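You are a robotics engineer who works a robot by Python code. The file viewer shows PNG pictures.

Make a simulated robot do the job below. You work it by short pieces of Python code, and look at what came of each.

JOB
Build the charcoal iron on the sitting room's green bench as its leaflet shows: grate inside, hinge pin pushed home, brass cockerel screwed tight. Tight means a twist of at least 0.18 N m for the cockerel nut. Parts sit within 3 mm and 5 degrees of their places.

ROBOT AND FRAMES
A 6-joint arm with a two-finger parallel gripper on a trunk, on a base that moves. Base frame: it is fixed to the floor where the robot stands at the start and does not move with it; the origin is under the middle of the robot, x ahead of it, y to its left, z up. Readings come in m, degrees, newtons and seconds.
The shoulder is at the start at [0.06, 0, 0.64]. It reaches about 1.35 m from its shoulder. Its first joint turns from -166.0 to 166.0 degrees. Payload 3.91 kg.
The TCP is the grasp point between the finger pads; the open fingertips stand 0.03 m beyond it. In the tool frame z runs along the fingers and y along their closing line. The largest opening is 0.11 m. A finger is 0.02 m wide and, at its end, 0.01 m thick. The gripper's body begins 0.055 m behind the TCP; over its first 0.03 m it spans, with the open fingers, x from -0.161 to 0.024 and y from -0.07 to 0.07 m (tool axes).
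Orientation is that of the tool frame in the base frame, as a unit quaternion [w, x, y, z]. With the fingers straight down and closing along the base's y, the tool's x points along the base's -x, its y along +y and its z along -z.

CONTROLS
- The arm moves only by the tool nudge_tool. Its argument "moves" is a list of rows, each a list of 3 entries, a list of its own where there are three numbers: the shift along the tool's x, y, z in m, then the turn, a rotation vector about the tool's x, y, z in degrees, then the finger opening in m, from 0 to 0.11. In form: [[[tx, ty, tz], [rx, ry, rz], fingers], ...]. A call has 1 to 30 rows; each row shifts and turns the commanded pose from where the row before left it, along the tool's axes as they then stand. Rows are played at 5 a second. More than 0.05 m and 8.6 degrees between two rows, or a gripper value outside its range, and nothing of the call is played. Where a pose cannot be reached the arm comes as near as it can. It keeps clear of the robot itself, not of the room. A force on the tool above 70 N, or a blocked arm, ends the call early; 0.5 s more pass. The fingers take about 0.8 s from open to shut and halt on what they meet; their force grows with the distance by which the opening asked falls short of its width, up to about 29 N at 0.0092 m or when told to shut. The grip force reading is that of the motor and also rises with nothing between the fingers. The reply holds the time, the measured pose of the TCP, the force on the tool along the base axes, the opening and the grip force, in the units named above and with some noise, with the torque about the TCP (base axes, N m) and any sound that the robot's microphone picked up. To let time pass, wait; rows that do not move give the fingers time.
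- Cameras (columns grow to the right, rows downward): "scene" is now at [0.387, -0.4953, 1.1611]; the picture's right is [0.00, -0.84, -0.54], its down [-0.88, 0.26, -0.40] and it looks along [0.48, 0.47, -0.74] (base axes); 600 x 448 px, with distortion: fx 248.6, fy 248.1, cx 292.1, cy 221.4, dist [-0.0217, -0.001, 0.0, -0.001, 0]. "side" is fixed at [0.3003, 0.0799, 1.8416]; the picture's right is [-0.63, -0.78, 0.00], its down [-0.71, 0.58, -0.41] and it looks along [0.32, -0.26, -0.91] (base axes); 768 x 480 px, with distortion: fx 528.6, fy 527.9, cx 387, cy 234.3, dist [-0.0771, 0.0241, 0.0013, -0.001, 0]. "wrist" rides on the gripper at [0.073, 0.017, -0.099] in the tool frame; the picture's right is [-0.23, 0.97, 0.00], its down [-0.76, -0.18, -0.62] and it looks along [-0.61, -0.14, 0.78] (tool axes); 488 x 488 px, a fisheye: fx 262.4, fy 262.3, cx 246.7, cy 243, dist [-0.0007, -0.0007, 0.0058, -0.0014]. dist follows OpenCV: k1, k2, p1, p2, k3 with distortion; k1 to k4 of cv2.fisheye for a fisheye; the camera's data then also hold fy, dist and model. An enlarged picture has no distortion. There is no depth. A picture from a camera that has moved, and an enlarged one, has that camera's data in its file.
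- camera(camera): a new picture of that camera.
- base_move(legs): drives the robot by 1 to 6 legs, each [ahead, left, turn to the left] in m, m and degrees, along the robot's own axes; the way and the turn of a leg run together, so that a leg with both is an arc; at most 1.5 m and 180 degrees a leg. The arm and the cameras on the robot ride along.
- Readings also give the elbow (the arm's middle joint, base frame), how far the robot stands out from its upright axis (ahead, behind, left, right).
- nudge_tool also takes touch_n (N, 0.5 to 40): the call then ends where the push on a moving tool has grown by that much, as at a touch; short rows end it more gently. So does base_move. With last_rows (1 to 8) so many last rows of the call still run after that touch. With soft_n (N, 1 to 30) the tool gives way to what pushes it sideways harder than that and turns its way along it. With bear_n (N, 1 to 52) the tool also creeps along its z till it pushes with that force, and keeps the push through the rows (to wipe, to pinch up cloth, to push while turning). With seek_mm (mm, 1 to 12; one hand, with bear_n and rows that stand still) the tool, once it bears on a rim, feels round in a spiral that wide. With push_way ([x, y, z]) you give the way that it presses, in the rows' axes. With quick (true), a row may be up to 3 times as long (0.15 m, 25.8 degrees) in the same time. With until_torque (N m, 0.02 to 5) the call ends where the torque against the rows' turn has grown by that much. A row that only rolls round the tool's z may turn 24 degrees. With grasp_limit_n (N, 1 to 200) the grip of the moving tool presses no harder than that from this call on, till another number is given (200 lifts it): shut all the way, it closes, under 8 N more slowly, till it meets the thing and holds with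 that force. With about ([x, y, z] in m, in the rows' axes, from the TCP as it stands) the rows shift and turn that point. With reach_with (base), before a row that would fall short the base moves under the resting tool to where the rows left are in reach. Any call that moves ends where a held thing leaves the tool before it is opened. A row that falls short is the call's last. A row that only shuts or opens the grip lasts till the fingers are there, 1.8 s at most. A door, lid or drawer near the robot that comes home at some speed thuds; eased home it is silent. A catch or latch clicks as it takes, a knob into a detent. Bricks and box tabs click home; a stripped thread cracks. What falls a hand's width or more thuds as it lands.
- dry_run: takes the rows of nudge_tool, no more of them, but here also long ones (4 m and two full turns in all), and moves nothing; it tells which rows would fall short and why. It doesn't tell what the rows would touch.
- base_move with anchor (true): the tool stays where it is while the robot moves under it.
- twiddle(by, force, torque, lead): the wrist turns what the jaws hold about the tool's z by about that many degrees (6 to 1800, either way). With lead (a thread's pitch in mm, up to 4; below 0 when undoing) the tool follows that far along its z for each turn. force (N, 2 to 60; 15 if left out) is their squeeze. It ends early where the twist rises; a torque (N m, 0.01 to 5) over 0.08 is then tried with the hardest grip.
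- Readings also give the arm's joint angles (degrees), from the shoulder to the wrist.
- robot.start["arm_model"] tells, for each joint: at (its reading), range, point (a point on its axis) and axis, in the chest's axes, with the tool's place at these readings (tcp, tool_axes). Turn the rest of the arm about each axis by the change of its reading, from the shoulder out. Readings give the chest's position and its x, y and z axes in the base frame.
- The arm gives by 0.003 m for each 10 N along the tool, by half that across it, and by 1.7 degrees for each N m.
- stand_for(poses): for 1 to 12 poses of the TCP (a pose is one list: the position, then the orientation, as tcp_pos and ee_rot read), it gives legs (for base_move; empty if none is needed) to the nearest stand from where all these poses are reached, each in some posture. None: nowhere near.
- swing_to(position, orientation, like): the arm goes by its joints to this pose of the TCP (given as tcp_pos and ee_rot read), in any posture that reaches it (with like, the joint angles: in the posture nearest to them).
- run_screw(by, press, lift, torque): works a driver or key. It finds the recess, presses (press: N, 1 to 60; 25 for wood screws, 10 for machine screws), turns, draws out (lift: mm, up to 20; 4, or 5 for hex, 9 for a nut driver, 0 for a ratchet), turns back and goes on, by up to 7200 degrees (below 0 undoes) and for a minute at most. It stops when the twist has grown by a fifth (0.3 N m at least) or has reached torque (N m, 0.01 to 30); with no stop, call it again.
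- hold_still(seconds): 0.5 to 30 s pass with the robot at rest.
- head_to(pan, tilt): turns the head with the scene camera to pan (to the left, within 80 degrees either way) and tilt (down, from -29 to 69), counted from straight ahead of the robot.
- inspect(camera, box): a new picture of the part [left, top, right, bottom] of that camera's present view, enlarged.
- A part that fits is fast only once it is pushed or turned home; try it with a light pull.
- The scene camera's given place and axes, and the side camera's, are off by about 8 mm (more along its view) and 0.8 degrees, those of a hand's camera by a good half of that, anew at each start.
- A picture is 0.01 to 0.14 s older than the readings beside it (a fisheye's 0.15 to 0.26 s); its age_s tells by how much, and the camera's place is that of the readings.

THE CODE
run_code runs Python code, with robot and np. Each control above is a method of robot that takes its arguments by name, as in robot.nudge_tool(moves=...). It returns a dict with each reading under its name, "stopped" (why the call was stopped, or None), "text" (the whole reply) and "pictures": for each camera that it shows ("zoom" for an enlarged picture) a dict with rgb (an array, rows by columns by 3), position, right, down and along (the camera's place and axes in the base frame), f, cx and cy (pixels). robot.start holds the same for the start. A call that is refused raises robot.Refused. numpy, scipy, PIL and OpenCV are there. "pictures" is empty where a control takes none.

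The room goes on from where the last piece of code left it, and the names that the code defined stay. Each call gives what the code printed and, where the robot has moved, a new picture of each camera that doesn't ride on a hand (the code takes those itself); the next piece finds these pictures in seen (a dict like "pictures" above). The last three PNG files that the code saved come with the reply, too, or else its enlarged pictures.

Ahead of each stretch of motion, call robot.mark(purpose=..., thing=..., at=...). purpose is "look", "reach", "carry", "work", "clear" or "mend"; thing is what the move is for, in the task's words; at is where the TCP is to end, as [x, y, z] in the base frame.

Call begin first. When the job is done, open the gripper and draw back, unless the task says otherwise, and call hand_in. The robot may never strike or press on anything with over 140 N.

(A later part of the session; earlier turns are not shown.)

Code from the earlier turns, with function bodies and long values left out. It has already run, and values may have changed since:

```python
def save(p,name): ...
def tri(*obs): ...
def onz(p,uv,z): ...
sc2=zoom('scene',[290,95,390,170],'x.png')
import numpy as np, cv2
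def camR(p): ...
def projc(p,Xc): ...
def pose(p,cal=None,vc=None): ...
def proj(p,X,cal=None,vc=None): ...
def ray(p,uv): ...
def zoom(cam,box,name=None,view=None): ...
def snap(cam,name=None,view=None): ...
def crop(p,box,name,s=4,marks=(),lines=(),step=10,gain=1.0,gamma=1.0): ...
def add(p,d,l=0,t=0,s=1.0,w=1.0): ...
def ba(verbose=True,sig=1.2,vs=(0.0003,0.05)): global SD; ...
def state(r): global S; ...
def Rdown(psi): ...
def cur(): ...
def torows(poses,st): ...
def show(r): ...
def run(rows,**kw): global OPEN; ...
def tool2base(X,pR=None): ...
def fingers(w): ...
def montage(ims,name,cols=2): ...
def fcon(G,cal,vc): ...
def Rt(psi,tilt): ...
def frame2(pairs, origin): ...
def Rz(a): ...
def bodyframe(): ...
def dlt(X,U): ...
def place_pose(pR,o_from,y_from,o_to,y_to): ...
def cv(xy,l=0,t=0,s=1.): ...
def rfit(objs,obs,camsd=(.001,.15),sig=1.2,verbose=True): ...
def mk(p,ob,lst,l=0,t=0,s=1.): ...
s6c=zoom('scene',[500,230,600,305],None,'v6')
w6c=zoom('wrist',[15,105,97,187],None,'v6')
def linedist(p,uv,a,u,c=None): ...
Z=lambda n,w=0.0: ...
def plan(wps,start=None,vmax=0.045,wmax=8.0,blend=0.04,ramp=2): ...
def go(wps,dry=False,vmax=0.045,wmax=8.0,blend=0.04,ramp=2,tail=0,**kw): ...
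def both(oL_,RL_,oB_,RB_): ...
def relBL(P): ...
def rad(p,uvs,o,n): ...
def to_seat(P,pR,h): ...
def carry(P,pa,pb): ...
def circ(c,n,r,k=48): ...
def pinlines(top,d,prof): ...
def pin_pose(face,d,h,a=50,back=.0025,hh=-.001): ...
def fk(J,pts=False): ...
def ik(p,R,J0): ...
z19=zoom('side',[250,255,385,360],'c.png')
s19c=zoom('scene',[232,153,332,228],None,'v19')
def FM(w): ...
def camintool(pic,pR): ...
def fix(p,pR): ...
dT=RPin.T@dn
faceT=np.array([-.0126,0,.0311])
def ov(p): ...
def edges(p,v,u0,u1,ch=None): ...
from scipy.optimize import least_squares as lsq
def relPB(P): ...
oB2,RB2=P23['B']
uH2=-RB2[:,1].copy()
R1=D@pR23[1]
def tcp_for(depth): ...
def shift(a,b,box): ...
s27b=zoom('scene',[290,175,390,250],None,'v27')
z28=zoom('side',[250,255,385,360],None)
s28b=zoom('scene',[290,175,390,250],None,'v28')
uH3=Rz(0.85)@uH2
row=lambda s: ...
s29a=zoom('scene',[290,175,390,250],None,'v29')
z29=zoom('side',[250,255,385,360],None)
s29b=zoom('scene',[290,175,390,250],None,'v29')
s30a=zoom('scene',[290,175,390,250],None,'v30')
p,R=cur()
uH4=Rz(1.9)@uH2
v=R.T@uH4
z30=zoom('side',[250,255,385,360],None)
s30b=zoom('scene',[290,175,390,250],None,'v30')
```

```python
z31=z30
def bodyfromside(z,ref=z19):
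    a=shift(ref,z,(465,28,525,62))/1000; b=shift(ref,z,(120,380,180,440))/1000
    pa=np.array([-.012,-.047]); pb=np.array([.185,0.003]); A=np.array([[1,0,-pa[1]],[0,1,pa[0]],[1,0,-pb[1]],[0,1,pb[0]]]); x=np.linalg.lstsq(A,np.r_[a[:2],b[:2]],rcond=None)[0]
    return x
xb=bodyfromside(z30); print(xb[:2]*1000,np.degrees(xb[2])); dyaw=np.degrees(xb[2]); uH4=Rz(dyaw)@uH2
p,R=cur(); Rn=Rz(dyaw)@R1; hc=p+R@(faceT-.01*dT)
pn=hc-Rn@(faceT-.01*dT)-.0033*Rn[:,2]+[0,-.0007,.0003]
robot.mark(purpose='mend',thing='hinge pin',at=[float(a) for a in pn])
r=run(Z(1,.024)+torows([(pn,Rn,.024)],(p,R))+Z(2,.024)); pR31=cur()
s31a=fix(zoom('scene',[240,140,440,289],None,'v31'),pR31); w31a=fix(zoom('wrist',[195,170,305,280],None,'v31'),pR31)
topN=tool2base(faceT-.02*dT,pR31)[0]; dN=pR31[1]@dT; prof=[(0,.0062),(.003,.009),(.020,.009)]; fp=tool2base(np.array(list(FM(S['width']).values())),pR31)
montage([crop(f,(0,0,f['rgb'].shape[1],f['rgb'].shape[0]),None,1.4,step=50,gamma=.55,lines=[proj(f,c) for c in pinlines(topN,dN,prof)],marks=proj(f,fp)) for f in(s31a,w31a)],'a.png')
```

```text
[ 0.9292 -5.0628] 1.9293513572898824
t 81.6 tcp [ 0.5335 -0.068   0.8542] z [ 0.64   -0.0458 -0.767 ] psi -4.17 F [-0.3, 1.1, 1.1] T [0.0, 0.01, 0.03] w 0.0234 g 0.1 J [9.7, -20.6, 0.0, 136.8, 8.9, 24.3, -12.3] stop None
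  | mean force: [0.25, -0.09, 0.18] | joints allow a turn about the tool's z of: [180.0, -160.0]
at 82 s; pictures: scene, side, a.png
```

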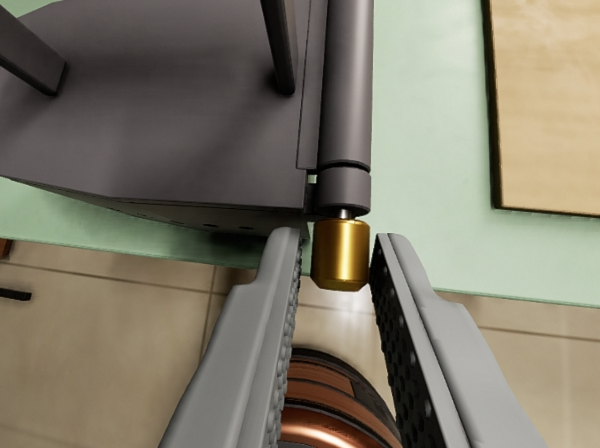

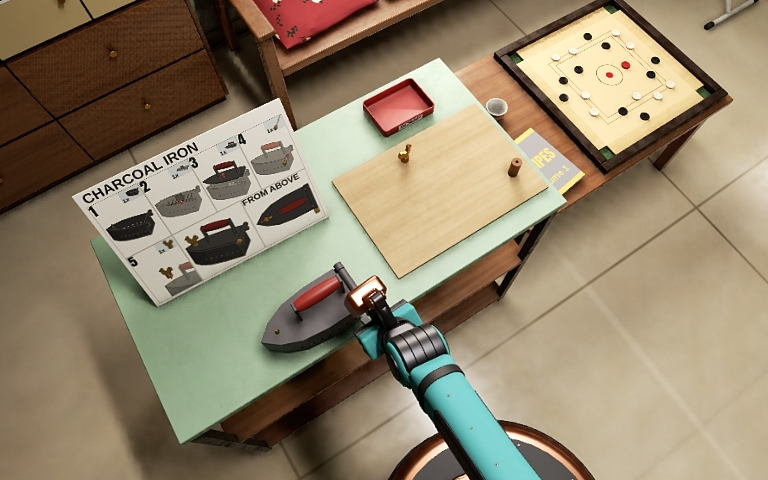

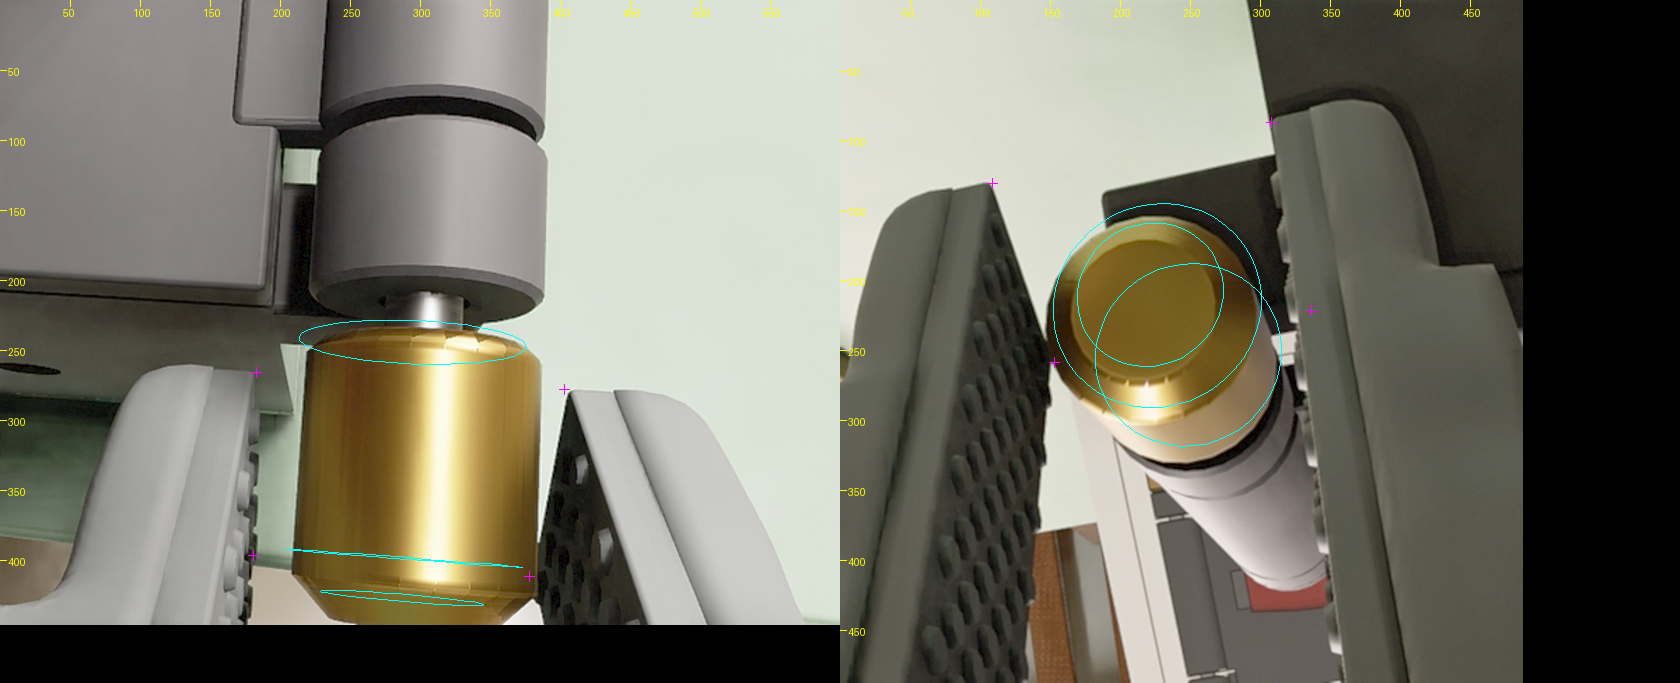

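```python
p,R=cur(); d=-.0005*uH4+[0,-.0008,.001]
r=run(torows([(p+d,R,.021)],(p,R))+Z(3))
p,R=cur(); p31=p.copy(); s32a=zoom('scene',[290,175,390,250],None,'v32')
robot.mark(purpose='mend',thing='hinge pin',at=[float(a) for a in p-.098*uH4])
r=go([(p-.098*uH4+[0,0,.0004],R,0)],vmax=.012,blend=0,ramp=1,tail=2,soft_n=3); pR32=cur(); print(RB2.T@(pR32[0]-p)*1000)
z32=zoom('side',[310,262,438,342],None); w32b=fix(zoom('wrist',[215,190,297,272],None,'v32'),pR32)
montage([crop(w32b,(200,260,340,460),None,4,step=20,gamma=.5),crop(z32,(280,215,400,345),None,6,step=20,gamma=.7)],'a.png')
crop(s32a,(0,100,600,448),'b.png',1.2,step=50,gamma=.55)
z32b=zoom('side',[250,255,385,360],None); xb=bodyfromside(z32b); print(xb[:2]*1000,np.degrees(xb[2]))
```

```text
t 82.9 tcp [ 0.5324 -0.0679  0.8531] z [ 0.6449 -0.0441 -0.763 ] psi -4.23 F [1.2, 0.8, -0.5] T [-0.01, -0.02, 0.02] w 0.0164 g 29.0 J [9.9, -20.8, 0.0, 137.0, 9.6, 23.9, -13.1] stop None
  | mean force: [-0.05, 0.13, -0.23] | joints allow a turn about the tool's z of: [180.0, -160.0]
t 85.5 tcp [ 0.4338 -0.0597  0.8537] z [ 0.6449 -0.0441 -0.763 ] psi -4.23 F [-0.1, 0.0, 0.1] T [0.02, 0.05, 0.0] w 0.0164 g 29.5 J [11.8, -32.7, 0.0, 143.6, 10.4, 29.4, -14.9] stop None
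  | mean force: [0.14, 0.0, 0.36] | joints allow a turn about the tool's z of: [180.0, -150.0]
[-2.6995 98.9035  0.607 ]
[ 0.9134 -5.0559] 1.9314318644256074
at 86 s; pictures: scene, side, a.png, b.png
```

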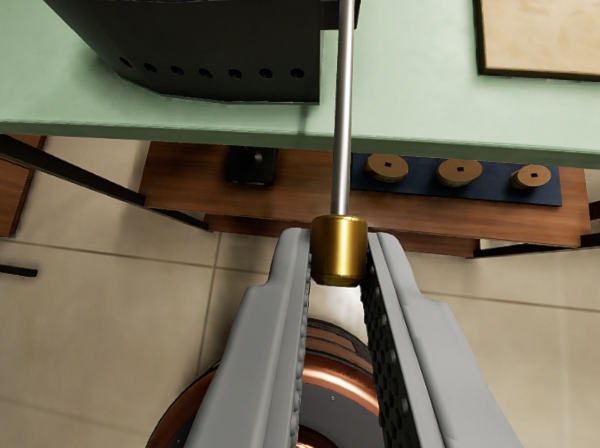

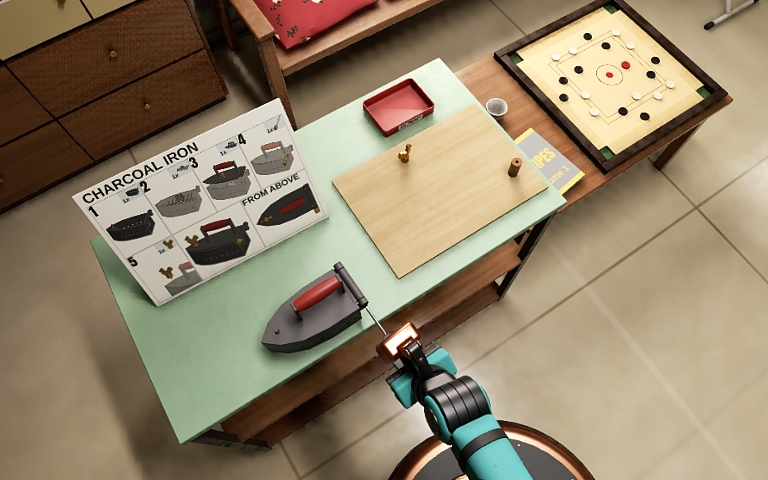

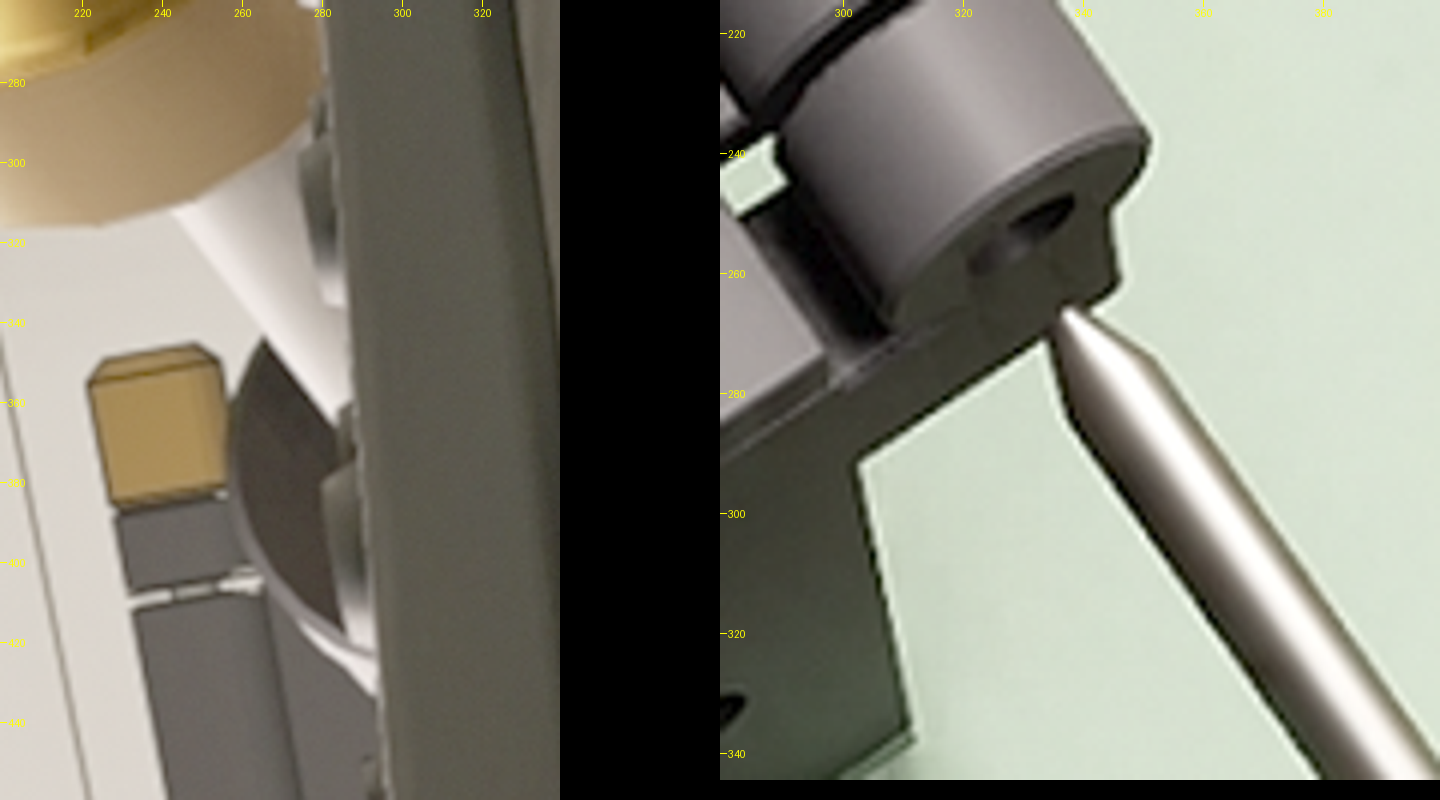

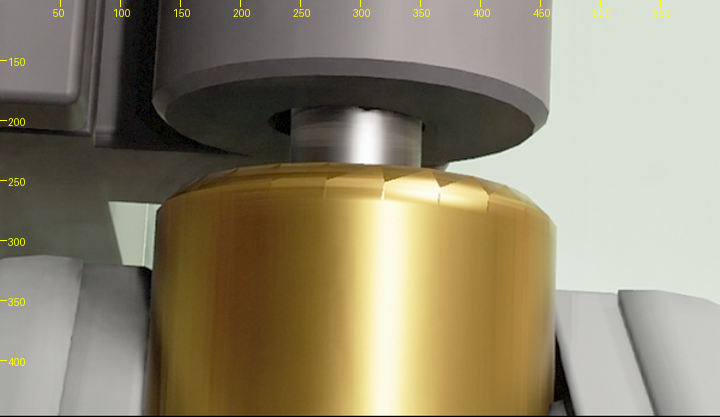

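```python
p,R=cur()
robot.mark(purpose='work',thing='hinge pin',at=[float(a) for a in p31+.004*uH4])
r=go([(p+.1*uH4+[0,-.0004,-.0003],R,0)],vmax=.005,blend=0,ramp=0,tail=2,soft_n=3,touch_n=3); pR33=cur(); print(RB2.T@(pR33[0]-p31)*1000)
s33a=zoom('scene',[290,175,390,250],None,'v33'); crop(s33a,(0,100,600,448),'b.png',1.2,step=50,gamma=.55)
z33=zoom('side',[250,255,385,360],None); xb=bodyfromside(z33); print(xb[:2]*1000,np.degrees(xb[2]))
```

```text
t 90.3 tcp [ 0.5329 -0.0679  0.8546] z [ 0.6447 -0.0473 -0.7629] psi -4.46 F [0.0, -2.1, -0.3] T [-0.02, -0.07, -0.07] w 0.0164 g 29.3 J [9.6, -20.7, 0.0, 136.8, 8.9, 23.9, -12.1] stop None
  | mean force: [-0.15, -0.61, 0.65] | joints allow a turn about the tool's z of: [180.0, -160.0]
[ 0.0562 -0.497   1.4999]
[ 0.9239 -5.0538] 1.9300448596684576
at 90 s; pictures: scene, side, b.png
```

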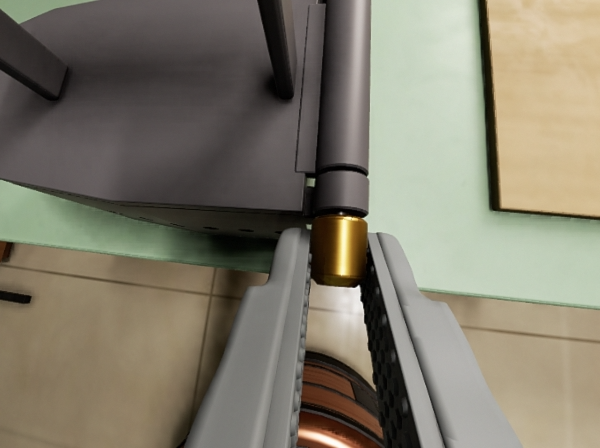

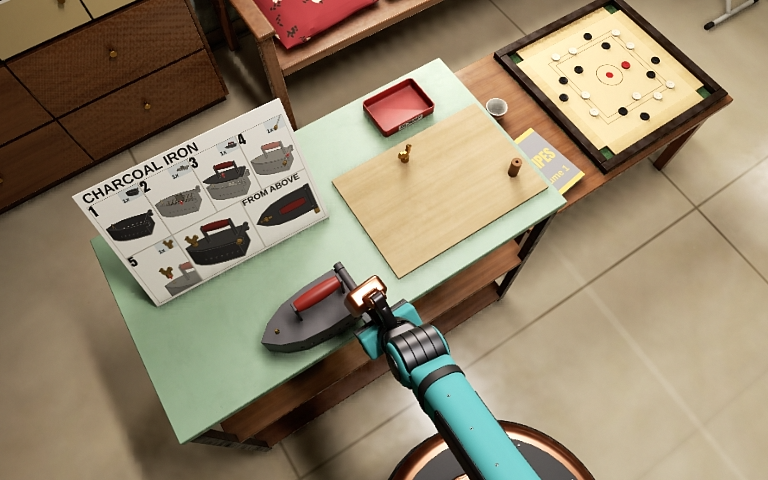

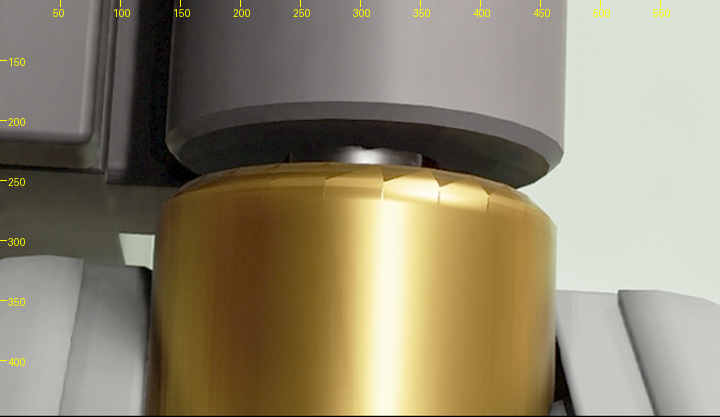

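```python
p,R=cur(); way=[float(a) for a in R.T@uH4]
r=run(Z(7),bear_n=6,push_way=way)
s34a=zoom('scene',[290,175,390,250],None,'v34')
r=run(Z(10),bear_n=19)
s34b=zoom('scene',[290,175,390,250],None,'v34')
r=run(Z(7),bear_n=3)
s34c=zoom('scene',[290,175,390,250],None,'v34')
montage([crop(f,(0,100,600,448),None,1.1,step=50,gamma=.55) for f in(s34a,s34b,s34c)],'a.png')
z34=zoom('side',[250,255,385,360],None); xb=bodyfromside(z34); print(xb[:2]*1000,np.degrees(xb[2]))
```

```text
t 91.9 tcp [ 0.5353 -0.0676  0.8535] z [ 0.6428 -0.0472 -0.7646] psi -4.45 F [-4.1, 0.2, -0.8] T [0.02, -0.04, 0.04] w 0.0164 g 29.4 J [9.6, -20.3, 0.0, 136.6, 8.8, 23.9, -12.0] stop None
  | mean force: [-3.51, -0.12, 0.35] | joints allow a turn about the tool's z of: [180.0, -160.0]
t 94.1 tcp [ 0.539  -0.068   0.8517] z [ 0.6482 -0.0461 -0.76  ] psi -4.19 F [-10.4, -1.7, 14.8] T [-0.03, -0.13, 0.07] w 0.0164 g 29.4 J [9.7, -19.9, 0.0, 136.6, 9.4, 23.1, -12.8] stop None
  | mean force: [-10.05, -1.76, 10.51] | joints allow a turn about the tool's z of: [180.0, -160.0]
t 95.7 tcp [ 0.5391 -0.0677  0.8521] z [ 0.6462 -0.0467 -0.7617] psi -4.32 F [-1.3, -4.0, 3.4] T [-0.05, -0.08, -0.11] w 0.0164 g 28.4 J [9.6, -20.1, 0.0, 136.5, 8.7, 23.5, -12.0] stop None
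  | mean force: [-3.14, -3.29, 6.49] | joints allow a turn about the tool's z of: [180.0, -160.0]
[2.4192 0.4661] 0.5490180930224254
at 96 s; pictures: scene, side, a.png
```

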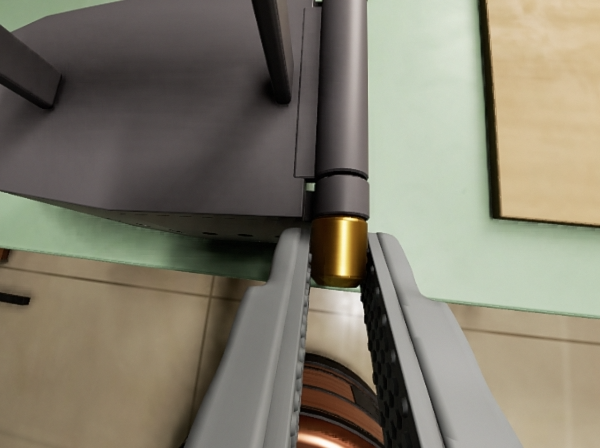

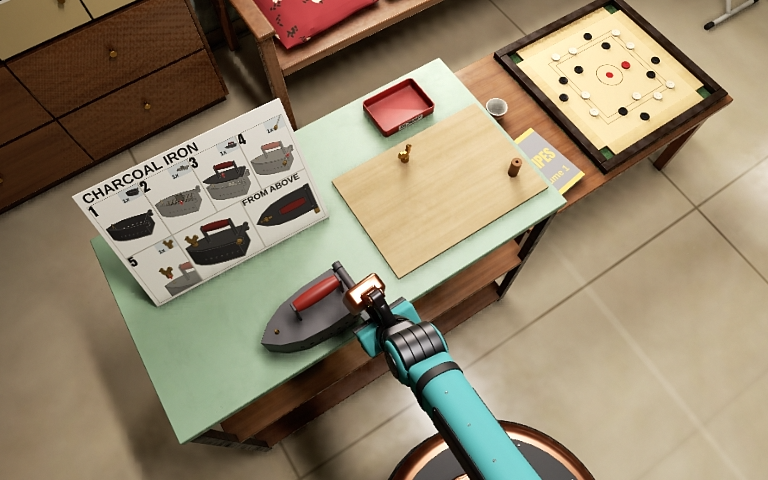

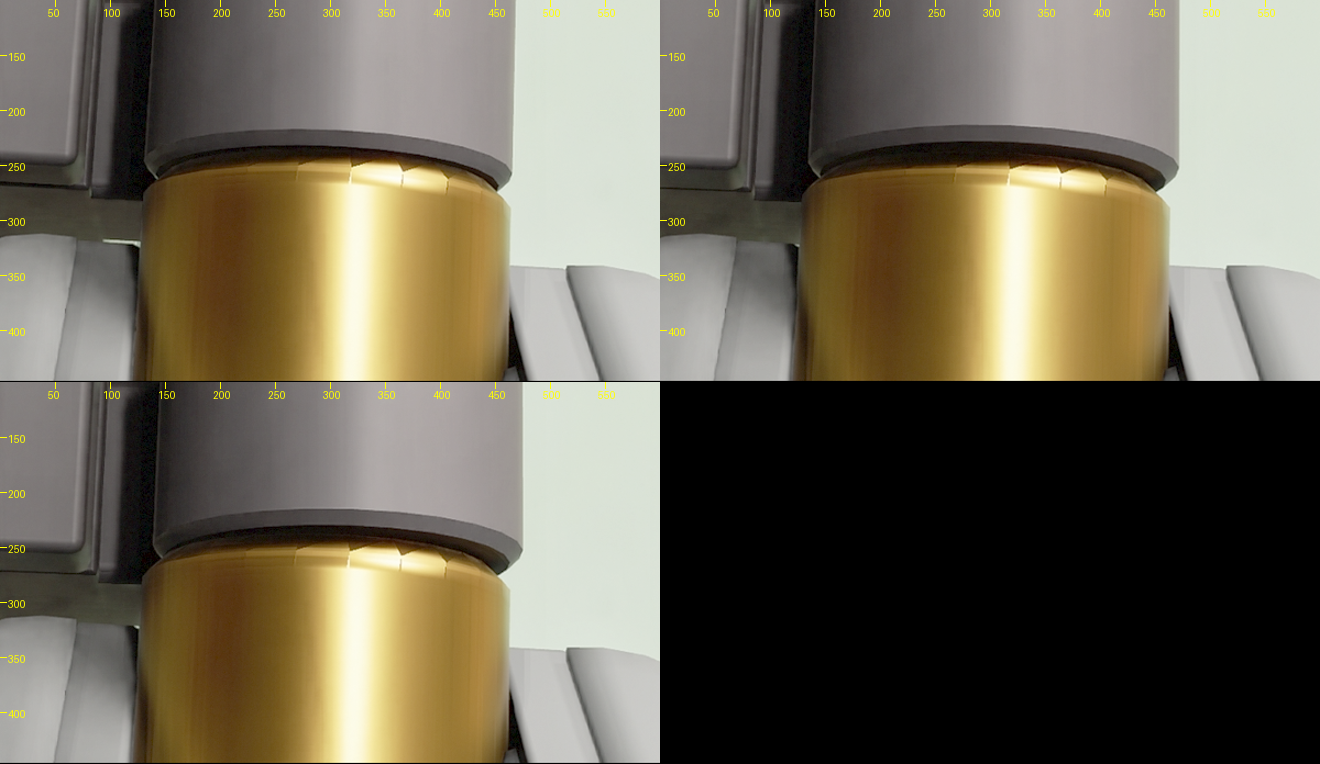

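```python
p,R=cur(); uH5=Rz(0.8)@uH4
d=-.0018*uH5+[0,-.0007,.0007]
r=run([[[float(a) for a in R.T@d/2],[0,0,0],0.0]]*2+Z(3))
s35a=zoom('scene',[290,175,390,250],None,'v35')
montage([crop(f,(0,100,600,448),None,1.1,step=50,gamma=.55) for f in(s34c,s35a)],'a.png')
```

```text
t 96.8 tcp [ 0.5388 -0.0676  0.8538] z [ 0.6449 -0.0447 -0.763 ] psi -4.37 F [1.2, -2.0, 3.5] T [-0.02, -0.08, 0.02] w 0.0164 g 28.2 J [9.7, -20.2, 0.0, 136.6, 9.2, 23.6, -12.6] stop None
  | mean force: [0.9, -0.84, 3.38] | joints allow a turn about the tool's z of: [180.0, -160.0]
at 97 s; pictures: scene, side, a.png
```

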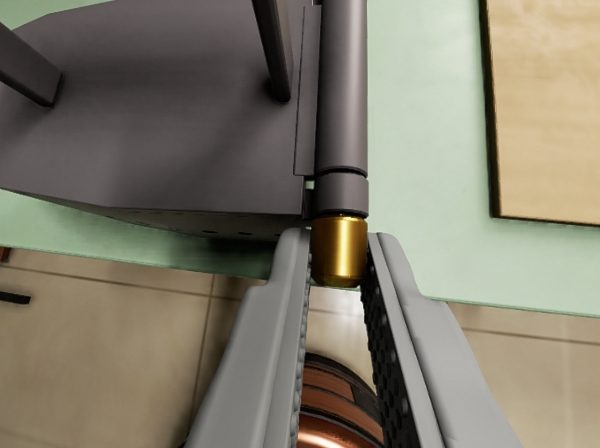

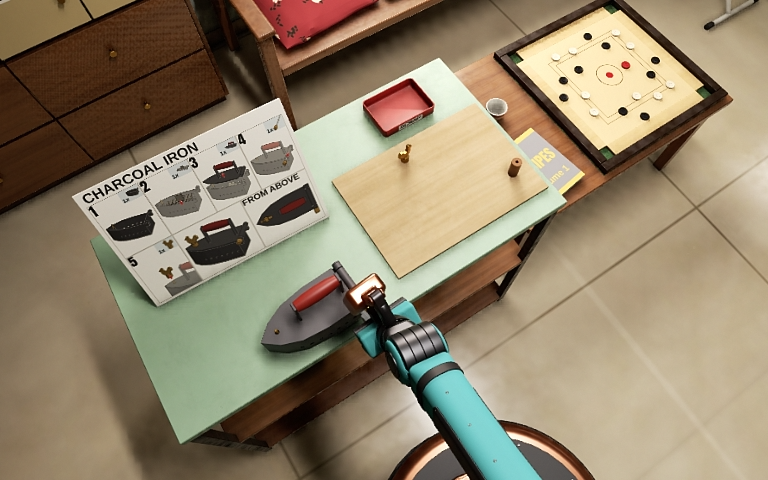

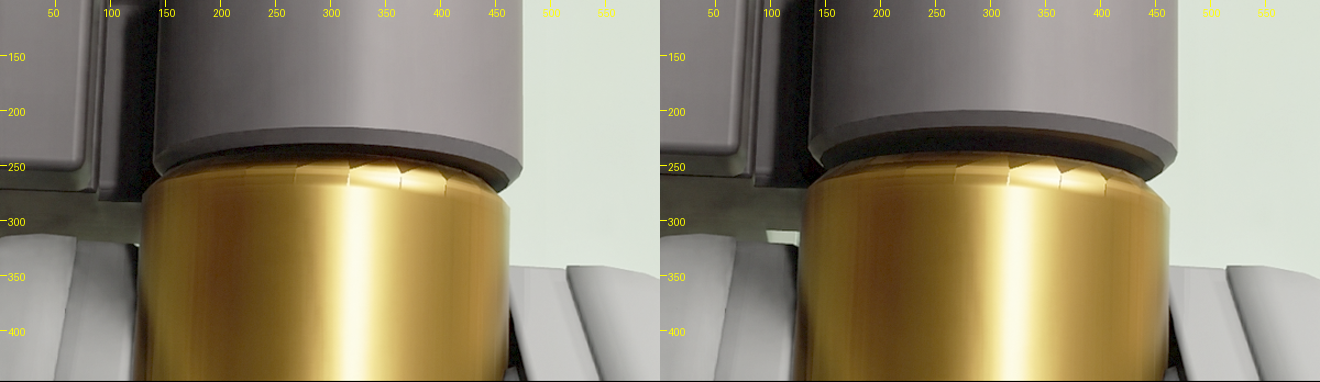

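```python
zc3=zoom('side',[340,115,468,195],None)
montage([crop(s6c,(80,20,540,448),None,1.4,step=50),crop(w6c,(60,80,400,400),None,1.9,step=50),crop(sc2,(170,140,370,360),None,2.8,step=50),crop(zc3,(320,160,450,310),None,4,step=25)],'a.png')
```

```text
at 97 s; pictures: a.png
```

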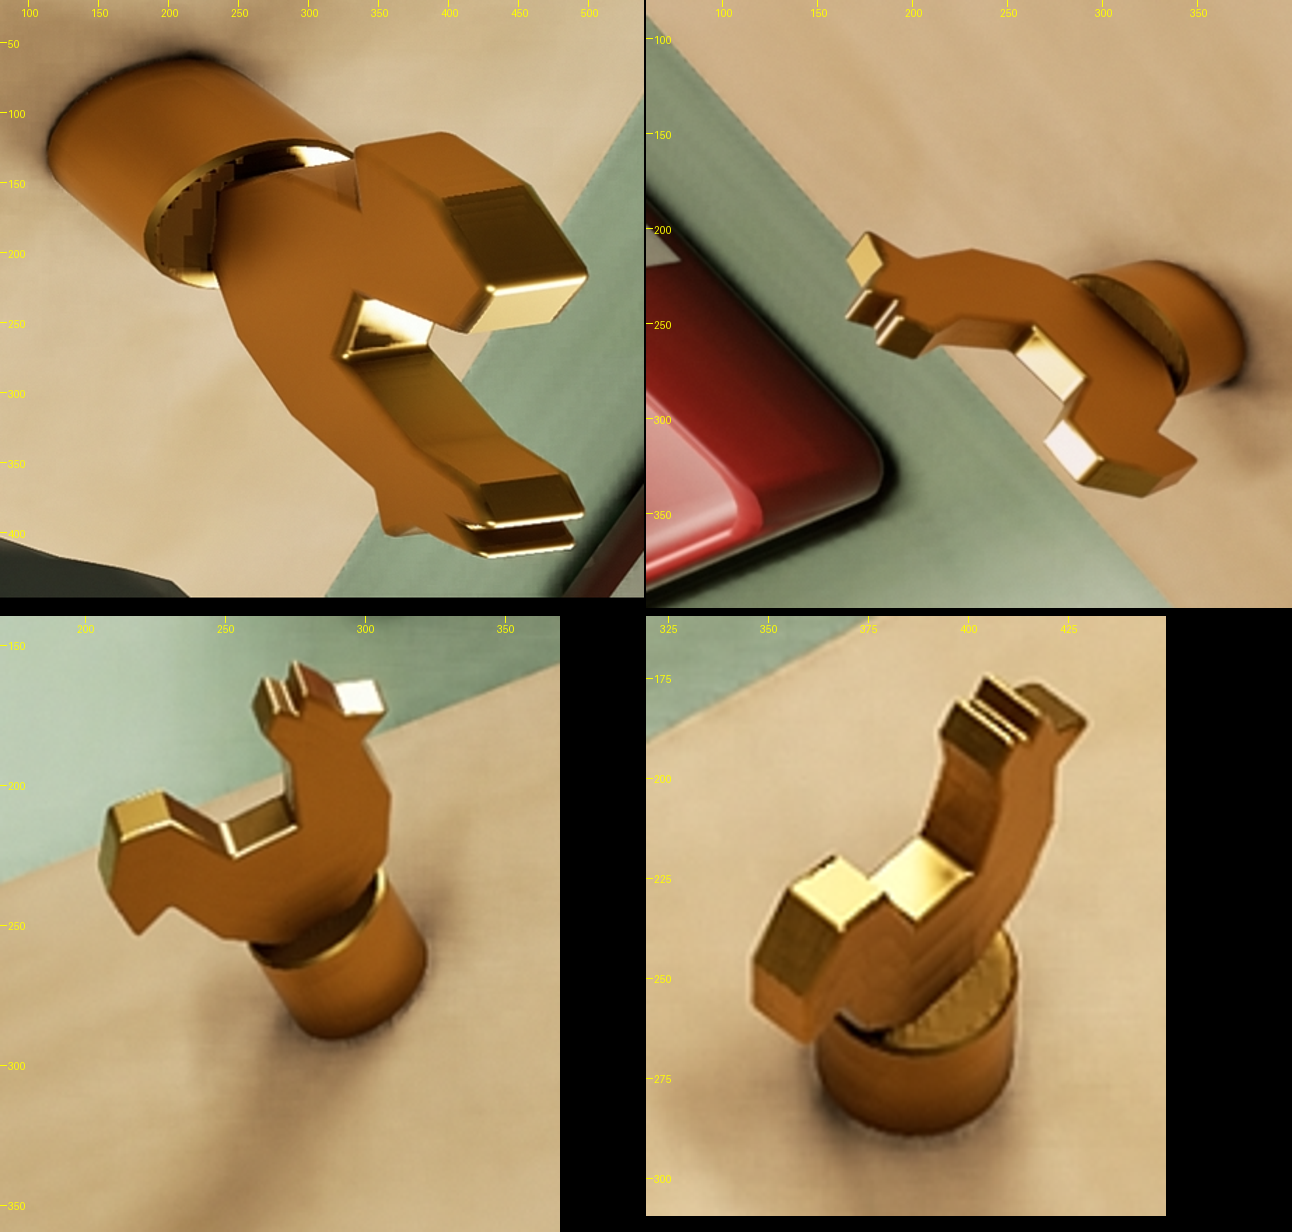

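```python
pk={'A':[(360,296),(439,378),(236,241),(271,305)],'B':[(338,360),(388,327),(297,210),(326,258)],'C':[(466,334),(420,422),(172,206),(240,277)],'D':[(486,290),(455,458),(119,224),(198,312)],'E':[(355,148),(551,460),(137,318),(162,429)],'F':[(385,535),(223,231),(386,96),(441,108)]}
vw=[(s6c,(80,20,1.4)),(w6c,(60,80,1.9)),(sc2,(170,140,2.8)),(zc3,(320,160,4))]
CP={}
for n,l in pk.items():
    X,e=tri(*[(p,cv(q,*k)) for q,(p,k) in zip(l,vw)]); CP[n]=X; print(n,X,e)
Q=np.array(list(CP.values())); c=Q.mean(0); u=np.linalg.svd(Q[:,:2]-c[:2])[2][0]; u=u*np.sign(u@(CP['F']-CP['E'])[:2]); yC=np.degrees(np.arctan2(u[1],u[0])); print(yC,(Q[:,:2]-c[:2])@[-u[1],u[0]]*1000)
# nut: bottom and top circle from silhouettes in side and scene views
nb=[(zc3,cv(q,320,160,4)) for q in[(174,455),(205,497),(271,519),(335,497),(365,455)]]
X=np.array([onz(p,uv,.7665) for p,uv in nb]); s=lsq(lambda c:np.hypot(X[:,0]-c[0],X[:,1]-c[1])-c[2],[*X.mean(0)[:2],.009],x_scale=1e-3); print('side bottom',s.x)
nb=[(s6c,cv(q,80,20,1.4)) for q in[(48,150),(62,112),(115,74),(190,56),(232,66)]]
X=np.array([onz(p,uv,.7665) for p,uv in nb]); s2_=lsq(lambda c:np.hypot(X[:,0]-c[0],X[:,1]-c[1])-c[2],[*s.x],x_scale=1e-3); print('scene bottom',s2_.x)
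oC=np.r_[(s.x[:2]+s2_.x[:2])/2,.7665]
for n in CP: print(n,(Rz(yC).T@(CP[n]-oC)*1000).round(1))
ls=[circ(oC,[0,0,1],.009),circ(oC+[0,0,.016],[0,0,1],.009)]
montage([crop(p,b,None,s_,step=50,lines=[proj(p,l) for l in ls],marks=proj(p,Q)) for p,b,s_ in[(s6c,(80,20,540,448),1.4),(w6c,(60,80,400,400),1.9),(s19c,(150,50,450,400),1.7),(zc3,(320,160,450,310),4)]],'a.png')
```

```text
A [ 0.8011 -0.3705  0.8002] [0.0004, 0.0011, 0.0005, 0.0009]
B [ 0.8021 -0.3788  0.7996] [0.0002, 0.0011, 0.0006, 0.0005]
C [ 0.8006 -0.3659  0.8105] [0.0004, 0.0012, 0.0005, 0.0008]
D [ 0.7992 -0.3595  0.8123] [0.0004, 0.001, 0.0007, 0.0008]
E [ 0.7984 -0.3546  0.7975] [0.0004, 0.0011, 0.0008, 0.0007]
F [ 0.8047 -0.3951  0.8076] [0.0004, 0.001, 0.0008, 0.0006]
-81.28197555921145 [ 0.1285 -0.1641  0.3316 -0.1233 -0.1419 -0.0308]
side bottom [ 0.8056 -0.3761  0.0098]
scene bottom [ 0.8066 -0.3751  0.0099]
A [-5.8 -4.2 33.7]
B [ 2.6 -4.5 33.1]
C [-10.4  -4.   44. ]
D [-17.   -4.4  45.8]
E [-21.9  -4.5  31. ]
F [19.  -4.4 41.1]
at 97 s; pictures: a.png
```

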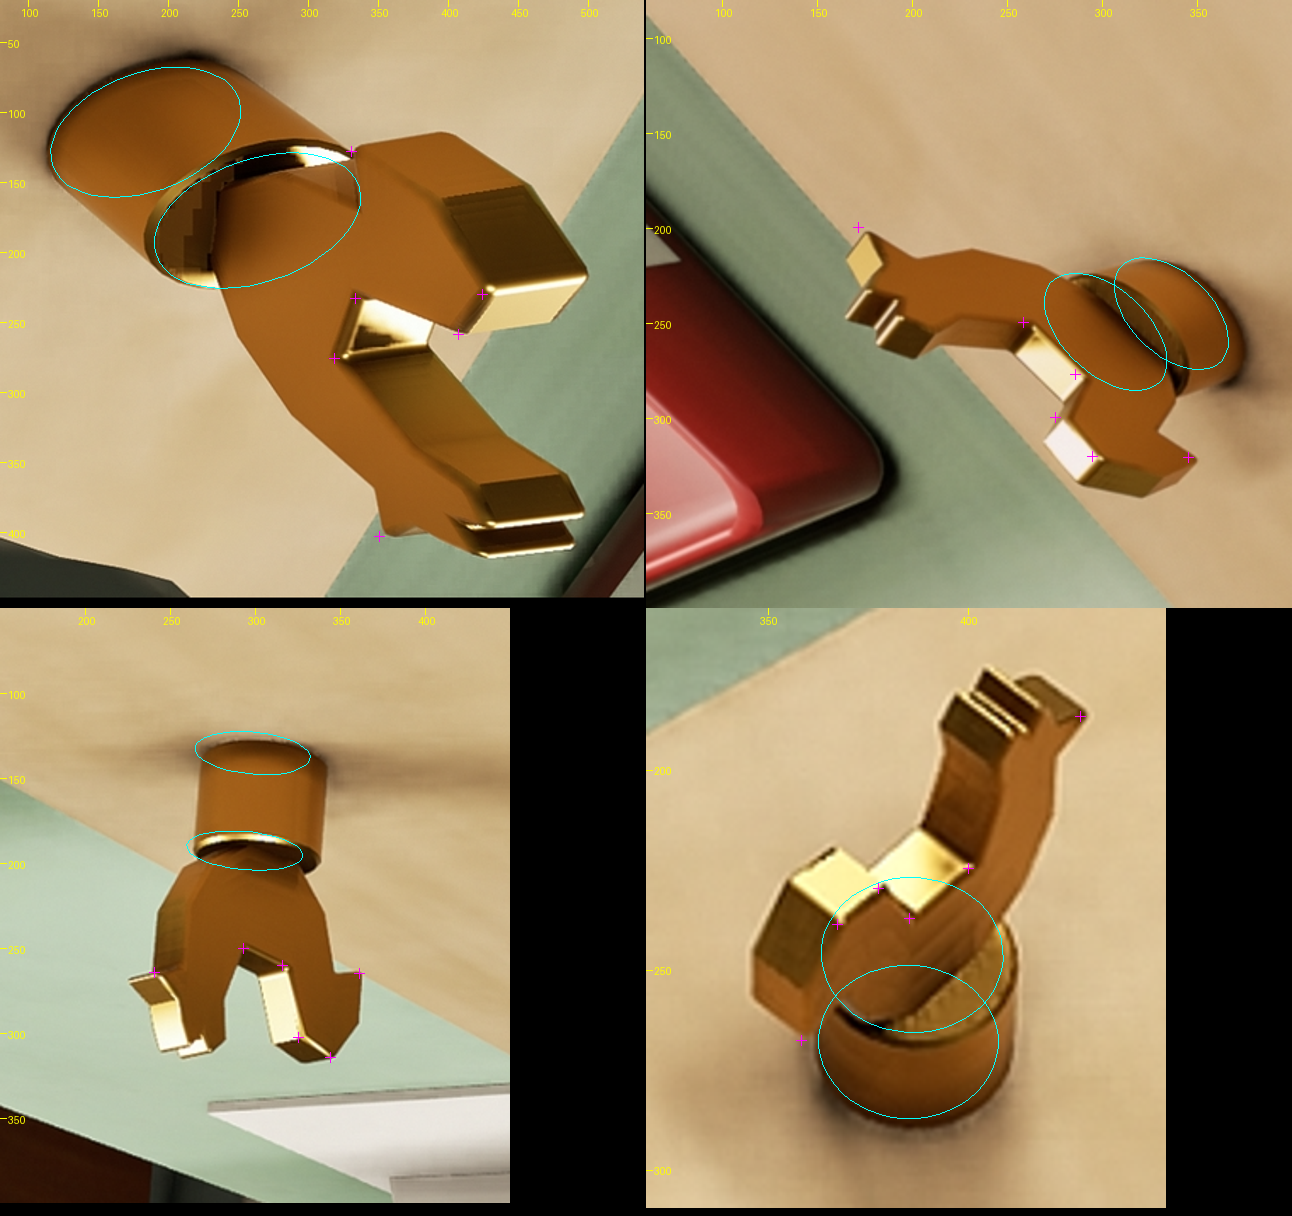

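```python
p,R=cur(); way=[float(a) for a in R.T@uH5]
robot.mark(purpose='work',thing='hinge pin',at=[float(a) for a in p+.001*uH5])
r=run(Z(7),bear_n=5,push_way=way)
p,R=cur()
robot.mark(purpose='clear',thing='hinge pin',at=[float(a) for a in p-.05*R[:,2]])
r=run(Z(1,.03))
s36a=zoom('scene',[290,175,390,250],None,'v36')
montage([crop(f,(0,100,600,448),None,1.1,step=50,gamma=.55) for f in(s34a,s36a)],'a.png')
```

```text
t 98.4 tcp [ 0.5391 -0.0689  0.8529] z [ 0.6435 -0.044  -0.7642] psi -4.23 F [-3.4, -0.3, 3.5] T [0.0, -0.03, -0.01] w 0.0164 g 28.7 J [9.7, -20.0, 0.0, 136.4, 9.3, 23.7, -12.8] stop None
  | mean force: [-3.3, -0.72, 3.64] | joints allow a turn about the tool's z of: [180.0, -160.0]
t 99.4 tcp [ 0.5397 -0.0687  0.8524] z [ 0.6429 -0.0446 -0.7646] psi -4.36 F [-0.2, -0.7, -0.6] T [0.0, 0.0, -0.01] w 0.0306 g 0.1 J [9.7, -19.9, 0.0, 136.4, 9.2, 23.8, -12.6] stop None
  | mean force: [-0.31, -0.17, 0.5] | joints allow a turn about the tool's z of: [180.0, -160.0]
at 99 s; pictures: scene, side, a.png
```

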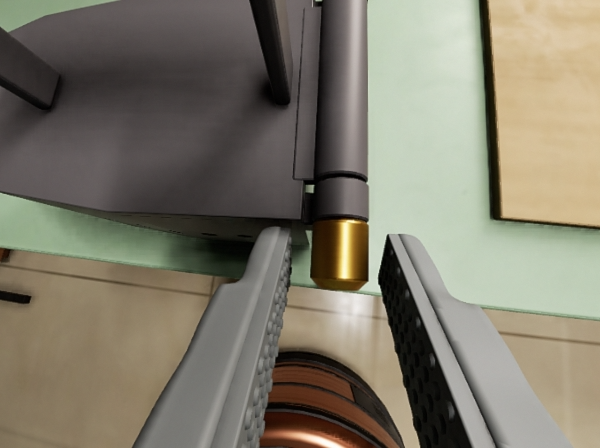

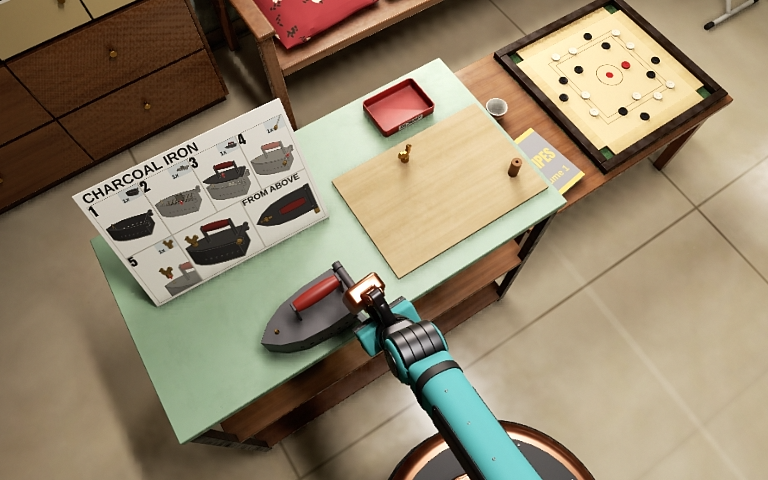

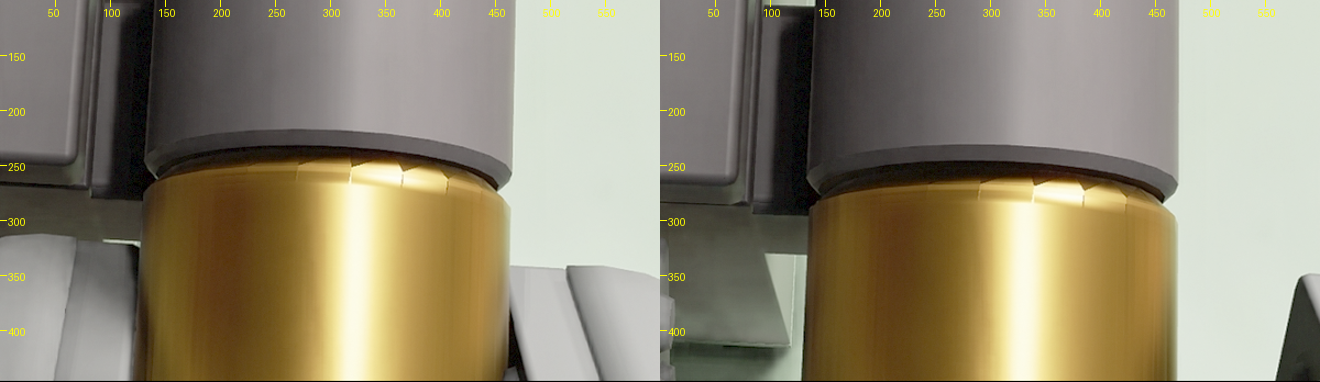

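```python
p,R=cur(); RC=Rt(yC+180,0); pC=oC+[0,0,.048]; hov=pC+[0,0,.05]
wps=[(p-.055*R[:,2],R,.032),([0.51,-0.10,0.975],Rt(8,26),.032),([0.72,-0.31,0.975],Rt(75,4),.034),(hov+[0,0,.025],RC,.034),(hov,RC,.034)]
poses,st=plan(wps,blend=.025); rows=torows(poses,st); d=robot.dry_run(moves=rows)['text']; print(len(rows),d)
if d.startswith('every'):
    robot.mark(purpose='reach',thing='brass cockerel',at=[float(v) for v in pC])
    r=run(rows+Z(2,.034)); pR37=cur(); print((pR37[0]-hov)*1000)
    s37a=fix(zoom('scene',[230,130,450,294],None,'v37'),pR37); w37a=fix(zoom('wrist',[165,105,315,255],None,'v37'),pR37); z37=zoom('side',[250,255,385,360],'c.png')
    CM={n:Rz(yC).T@(CP[n]-oC) for n in CP}
    for n in list(CM): CM[n][1]=-.0043; CM[n+'2']=CM[n]*[1,-1,1]
    CM['base']=np.zeros(3); CM['nut']=np.array([0,0,.0155])
    Q=np.array(list(CM.values()))@Rz(yC).T+oC; fp=tool2base(np.array(list(FM(S['width']).values())),pR37); ls=[circ(oC,[0,0,1],.0098),circ(oC+[0,0,.0155],[0,0,1],.0098)]
    crop(s37a,(50,0,550,448),'a.png',2.2,step=50,lines=[proj(s37a,l) for l in ls],marks=proj(s37a,np.r_[Q,fp]))
    crop(w37a,(0,0,488,488),'b.png',2.2,step=50,lines=[proj(w37a,l) for l in ls],marks=proj(w37a,np.r_[Q,fp]))
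```

```text
18 every row is in reach
t 104.2 tcp [ 0.8077 -0.3755  0.8649] z [-0.0017  0.0041 -1.    ] psi 98.6 F [0.4, 0.0, 0.2] T [0.0, 0.03, 0.02] w 0.0336 g 0.0 J [26.8, 24.7, 0.0, 79.2, 0.2, 76.1, -125.3] stop None
  | mean force: [0.0, 0.19, -0.2] | joints allow a turn about the tool's z of: [290.0, -40.0]
[1.5694 0.0861 0.4   ]
at 104 s; pictures: scene, side, c.png, a.png, b.png
```

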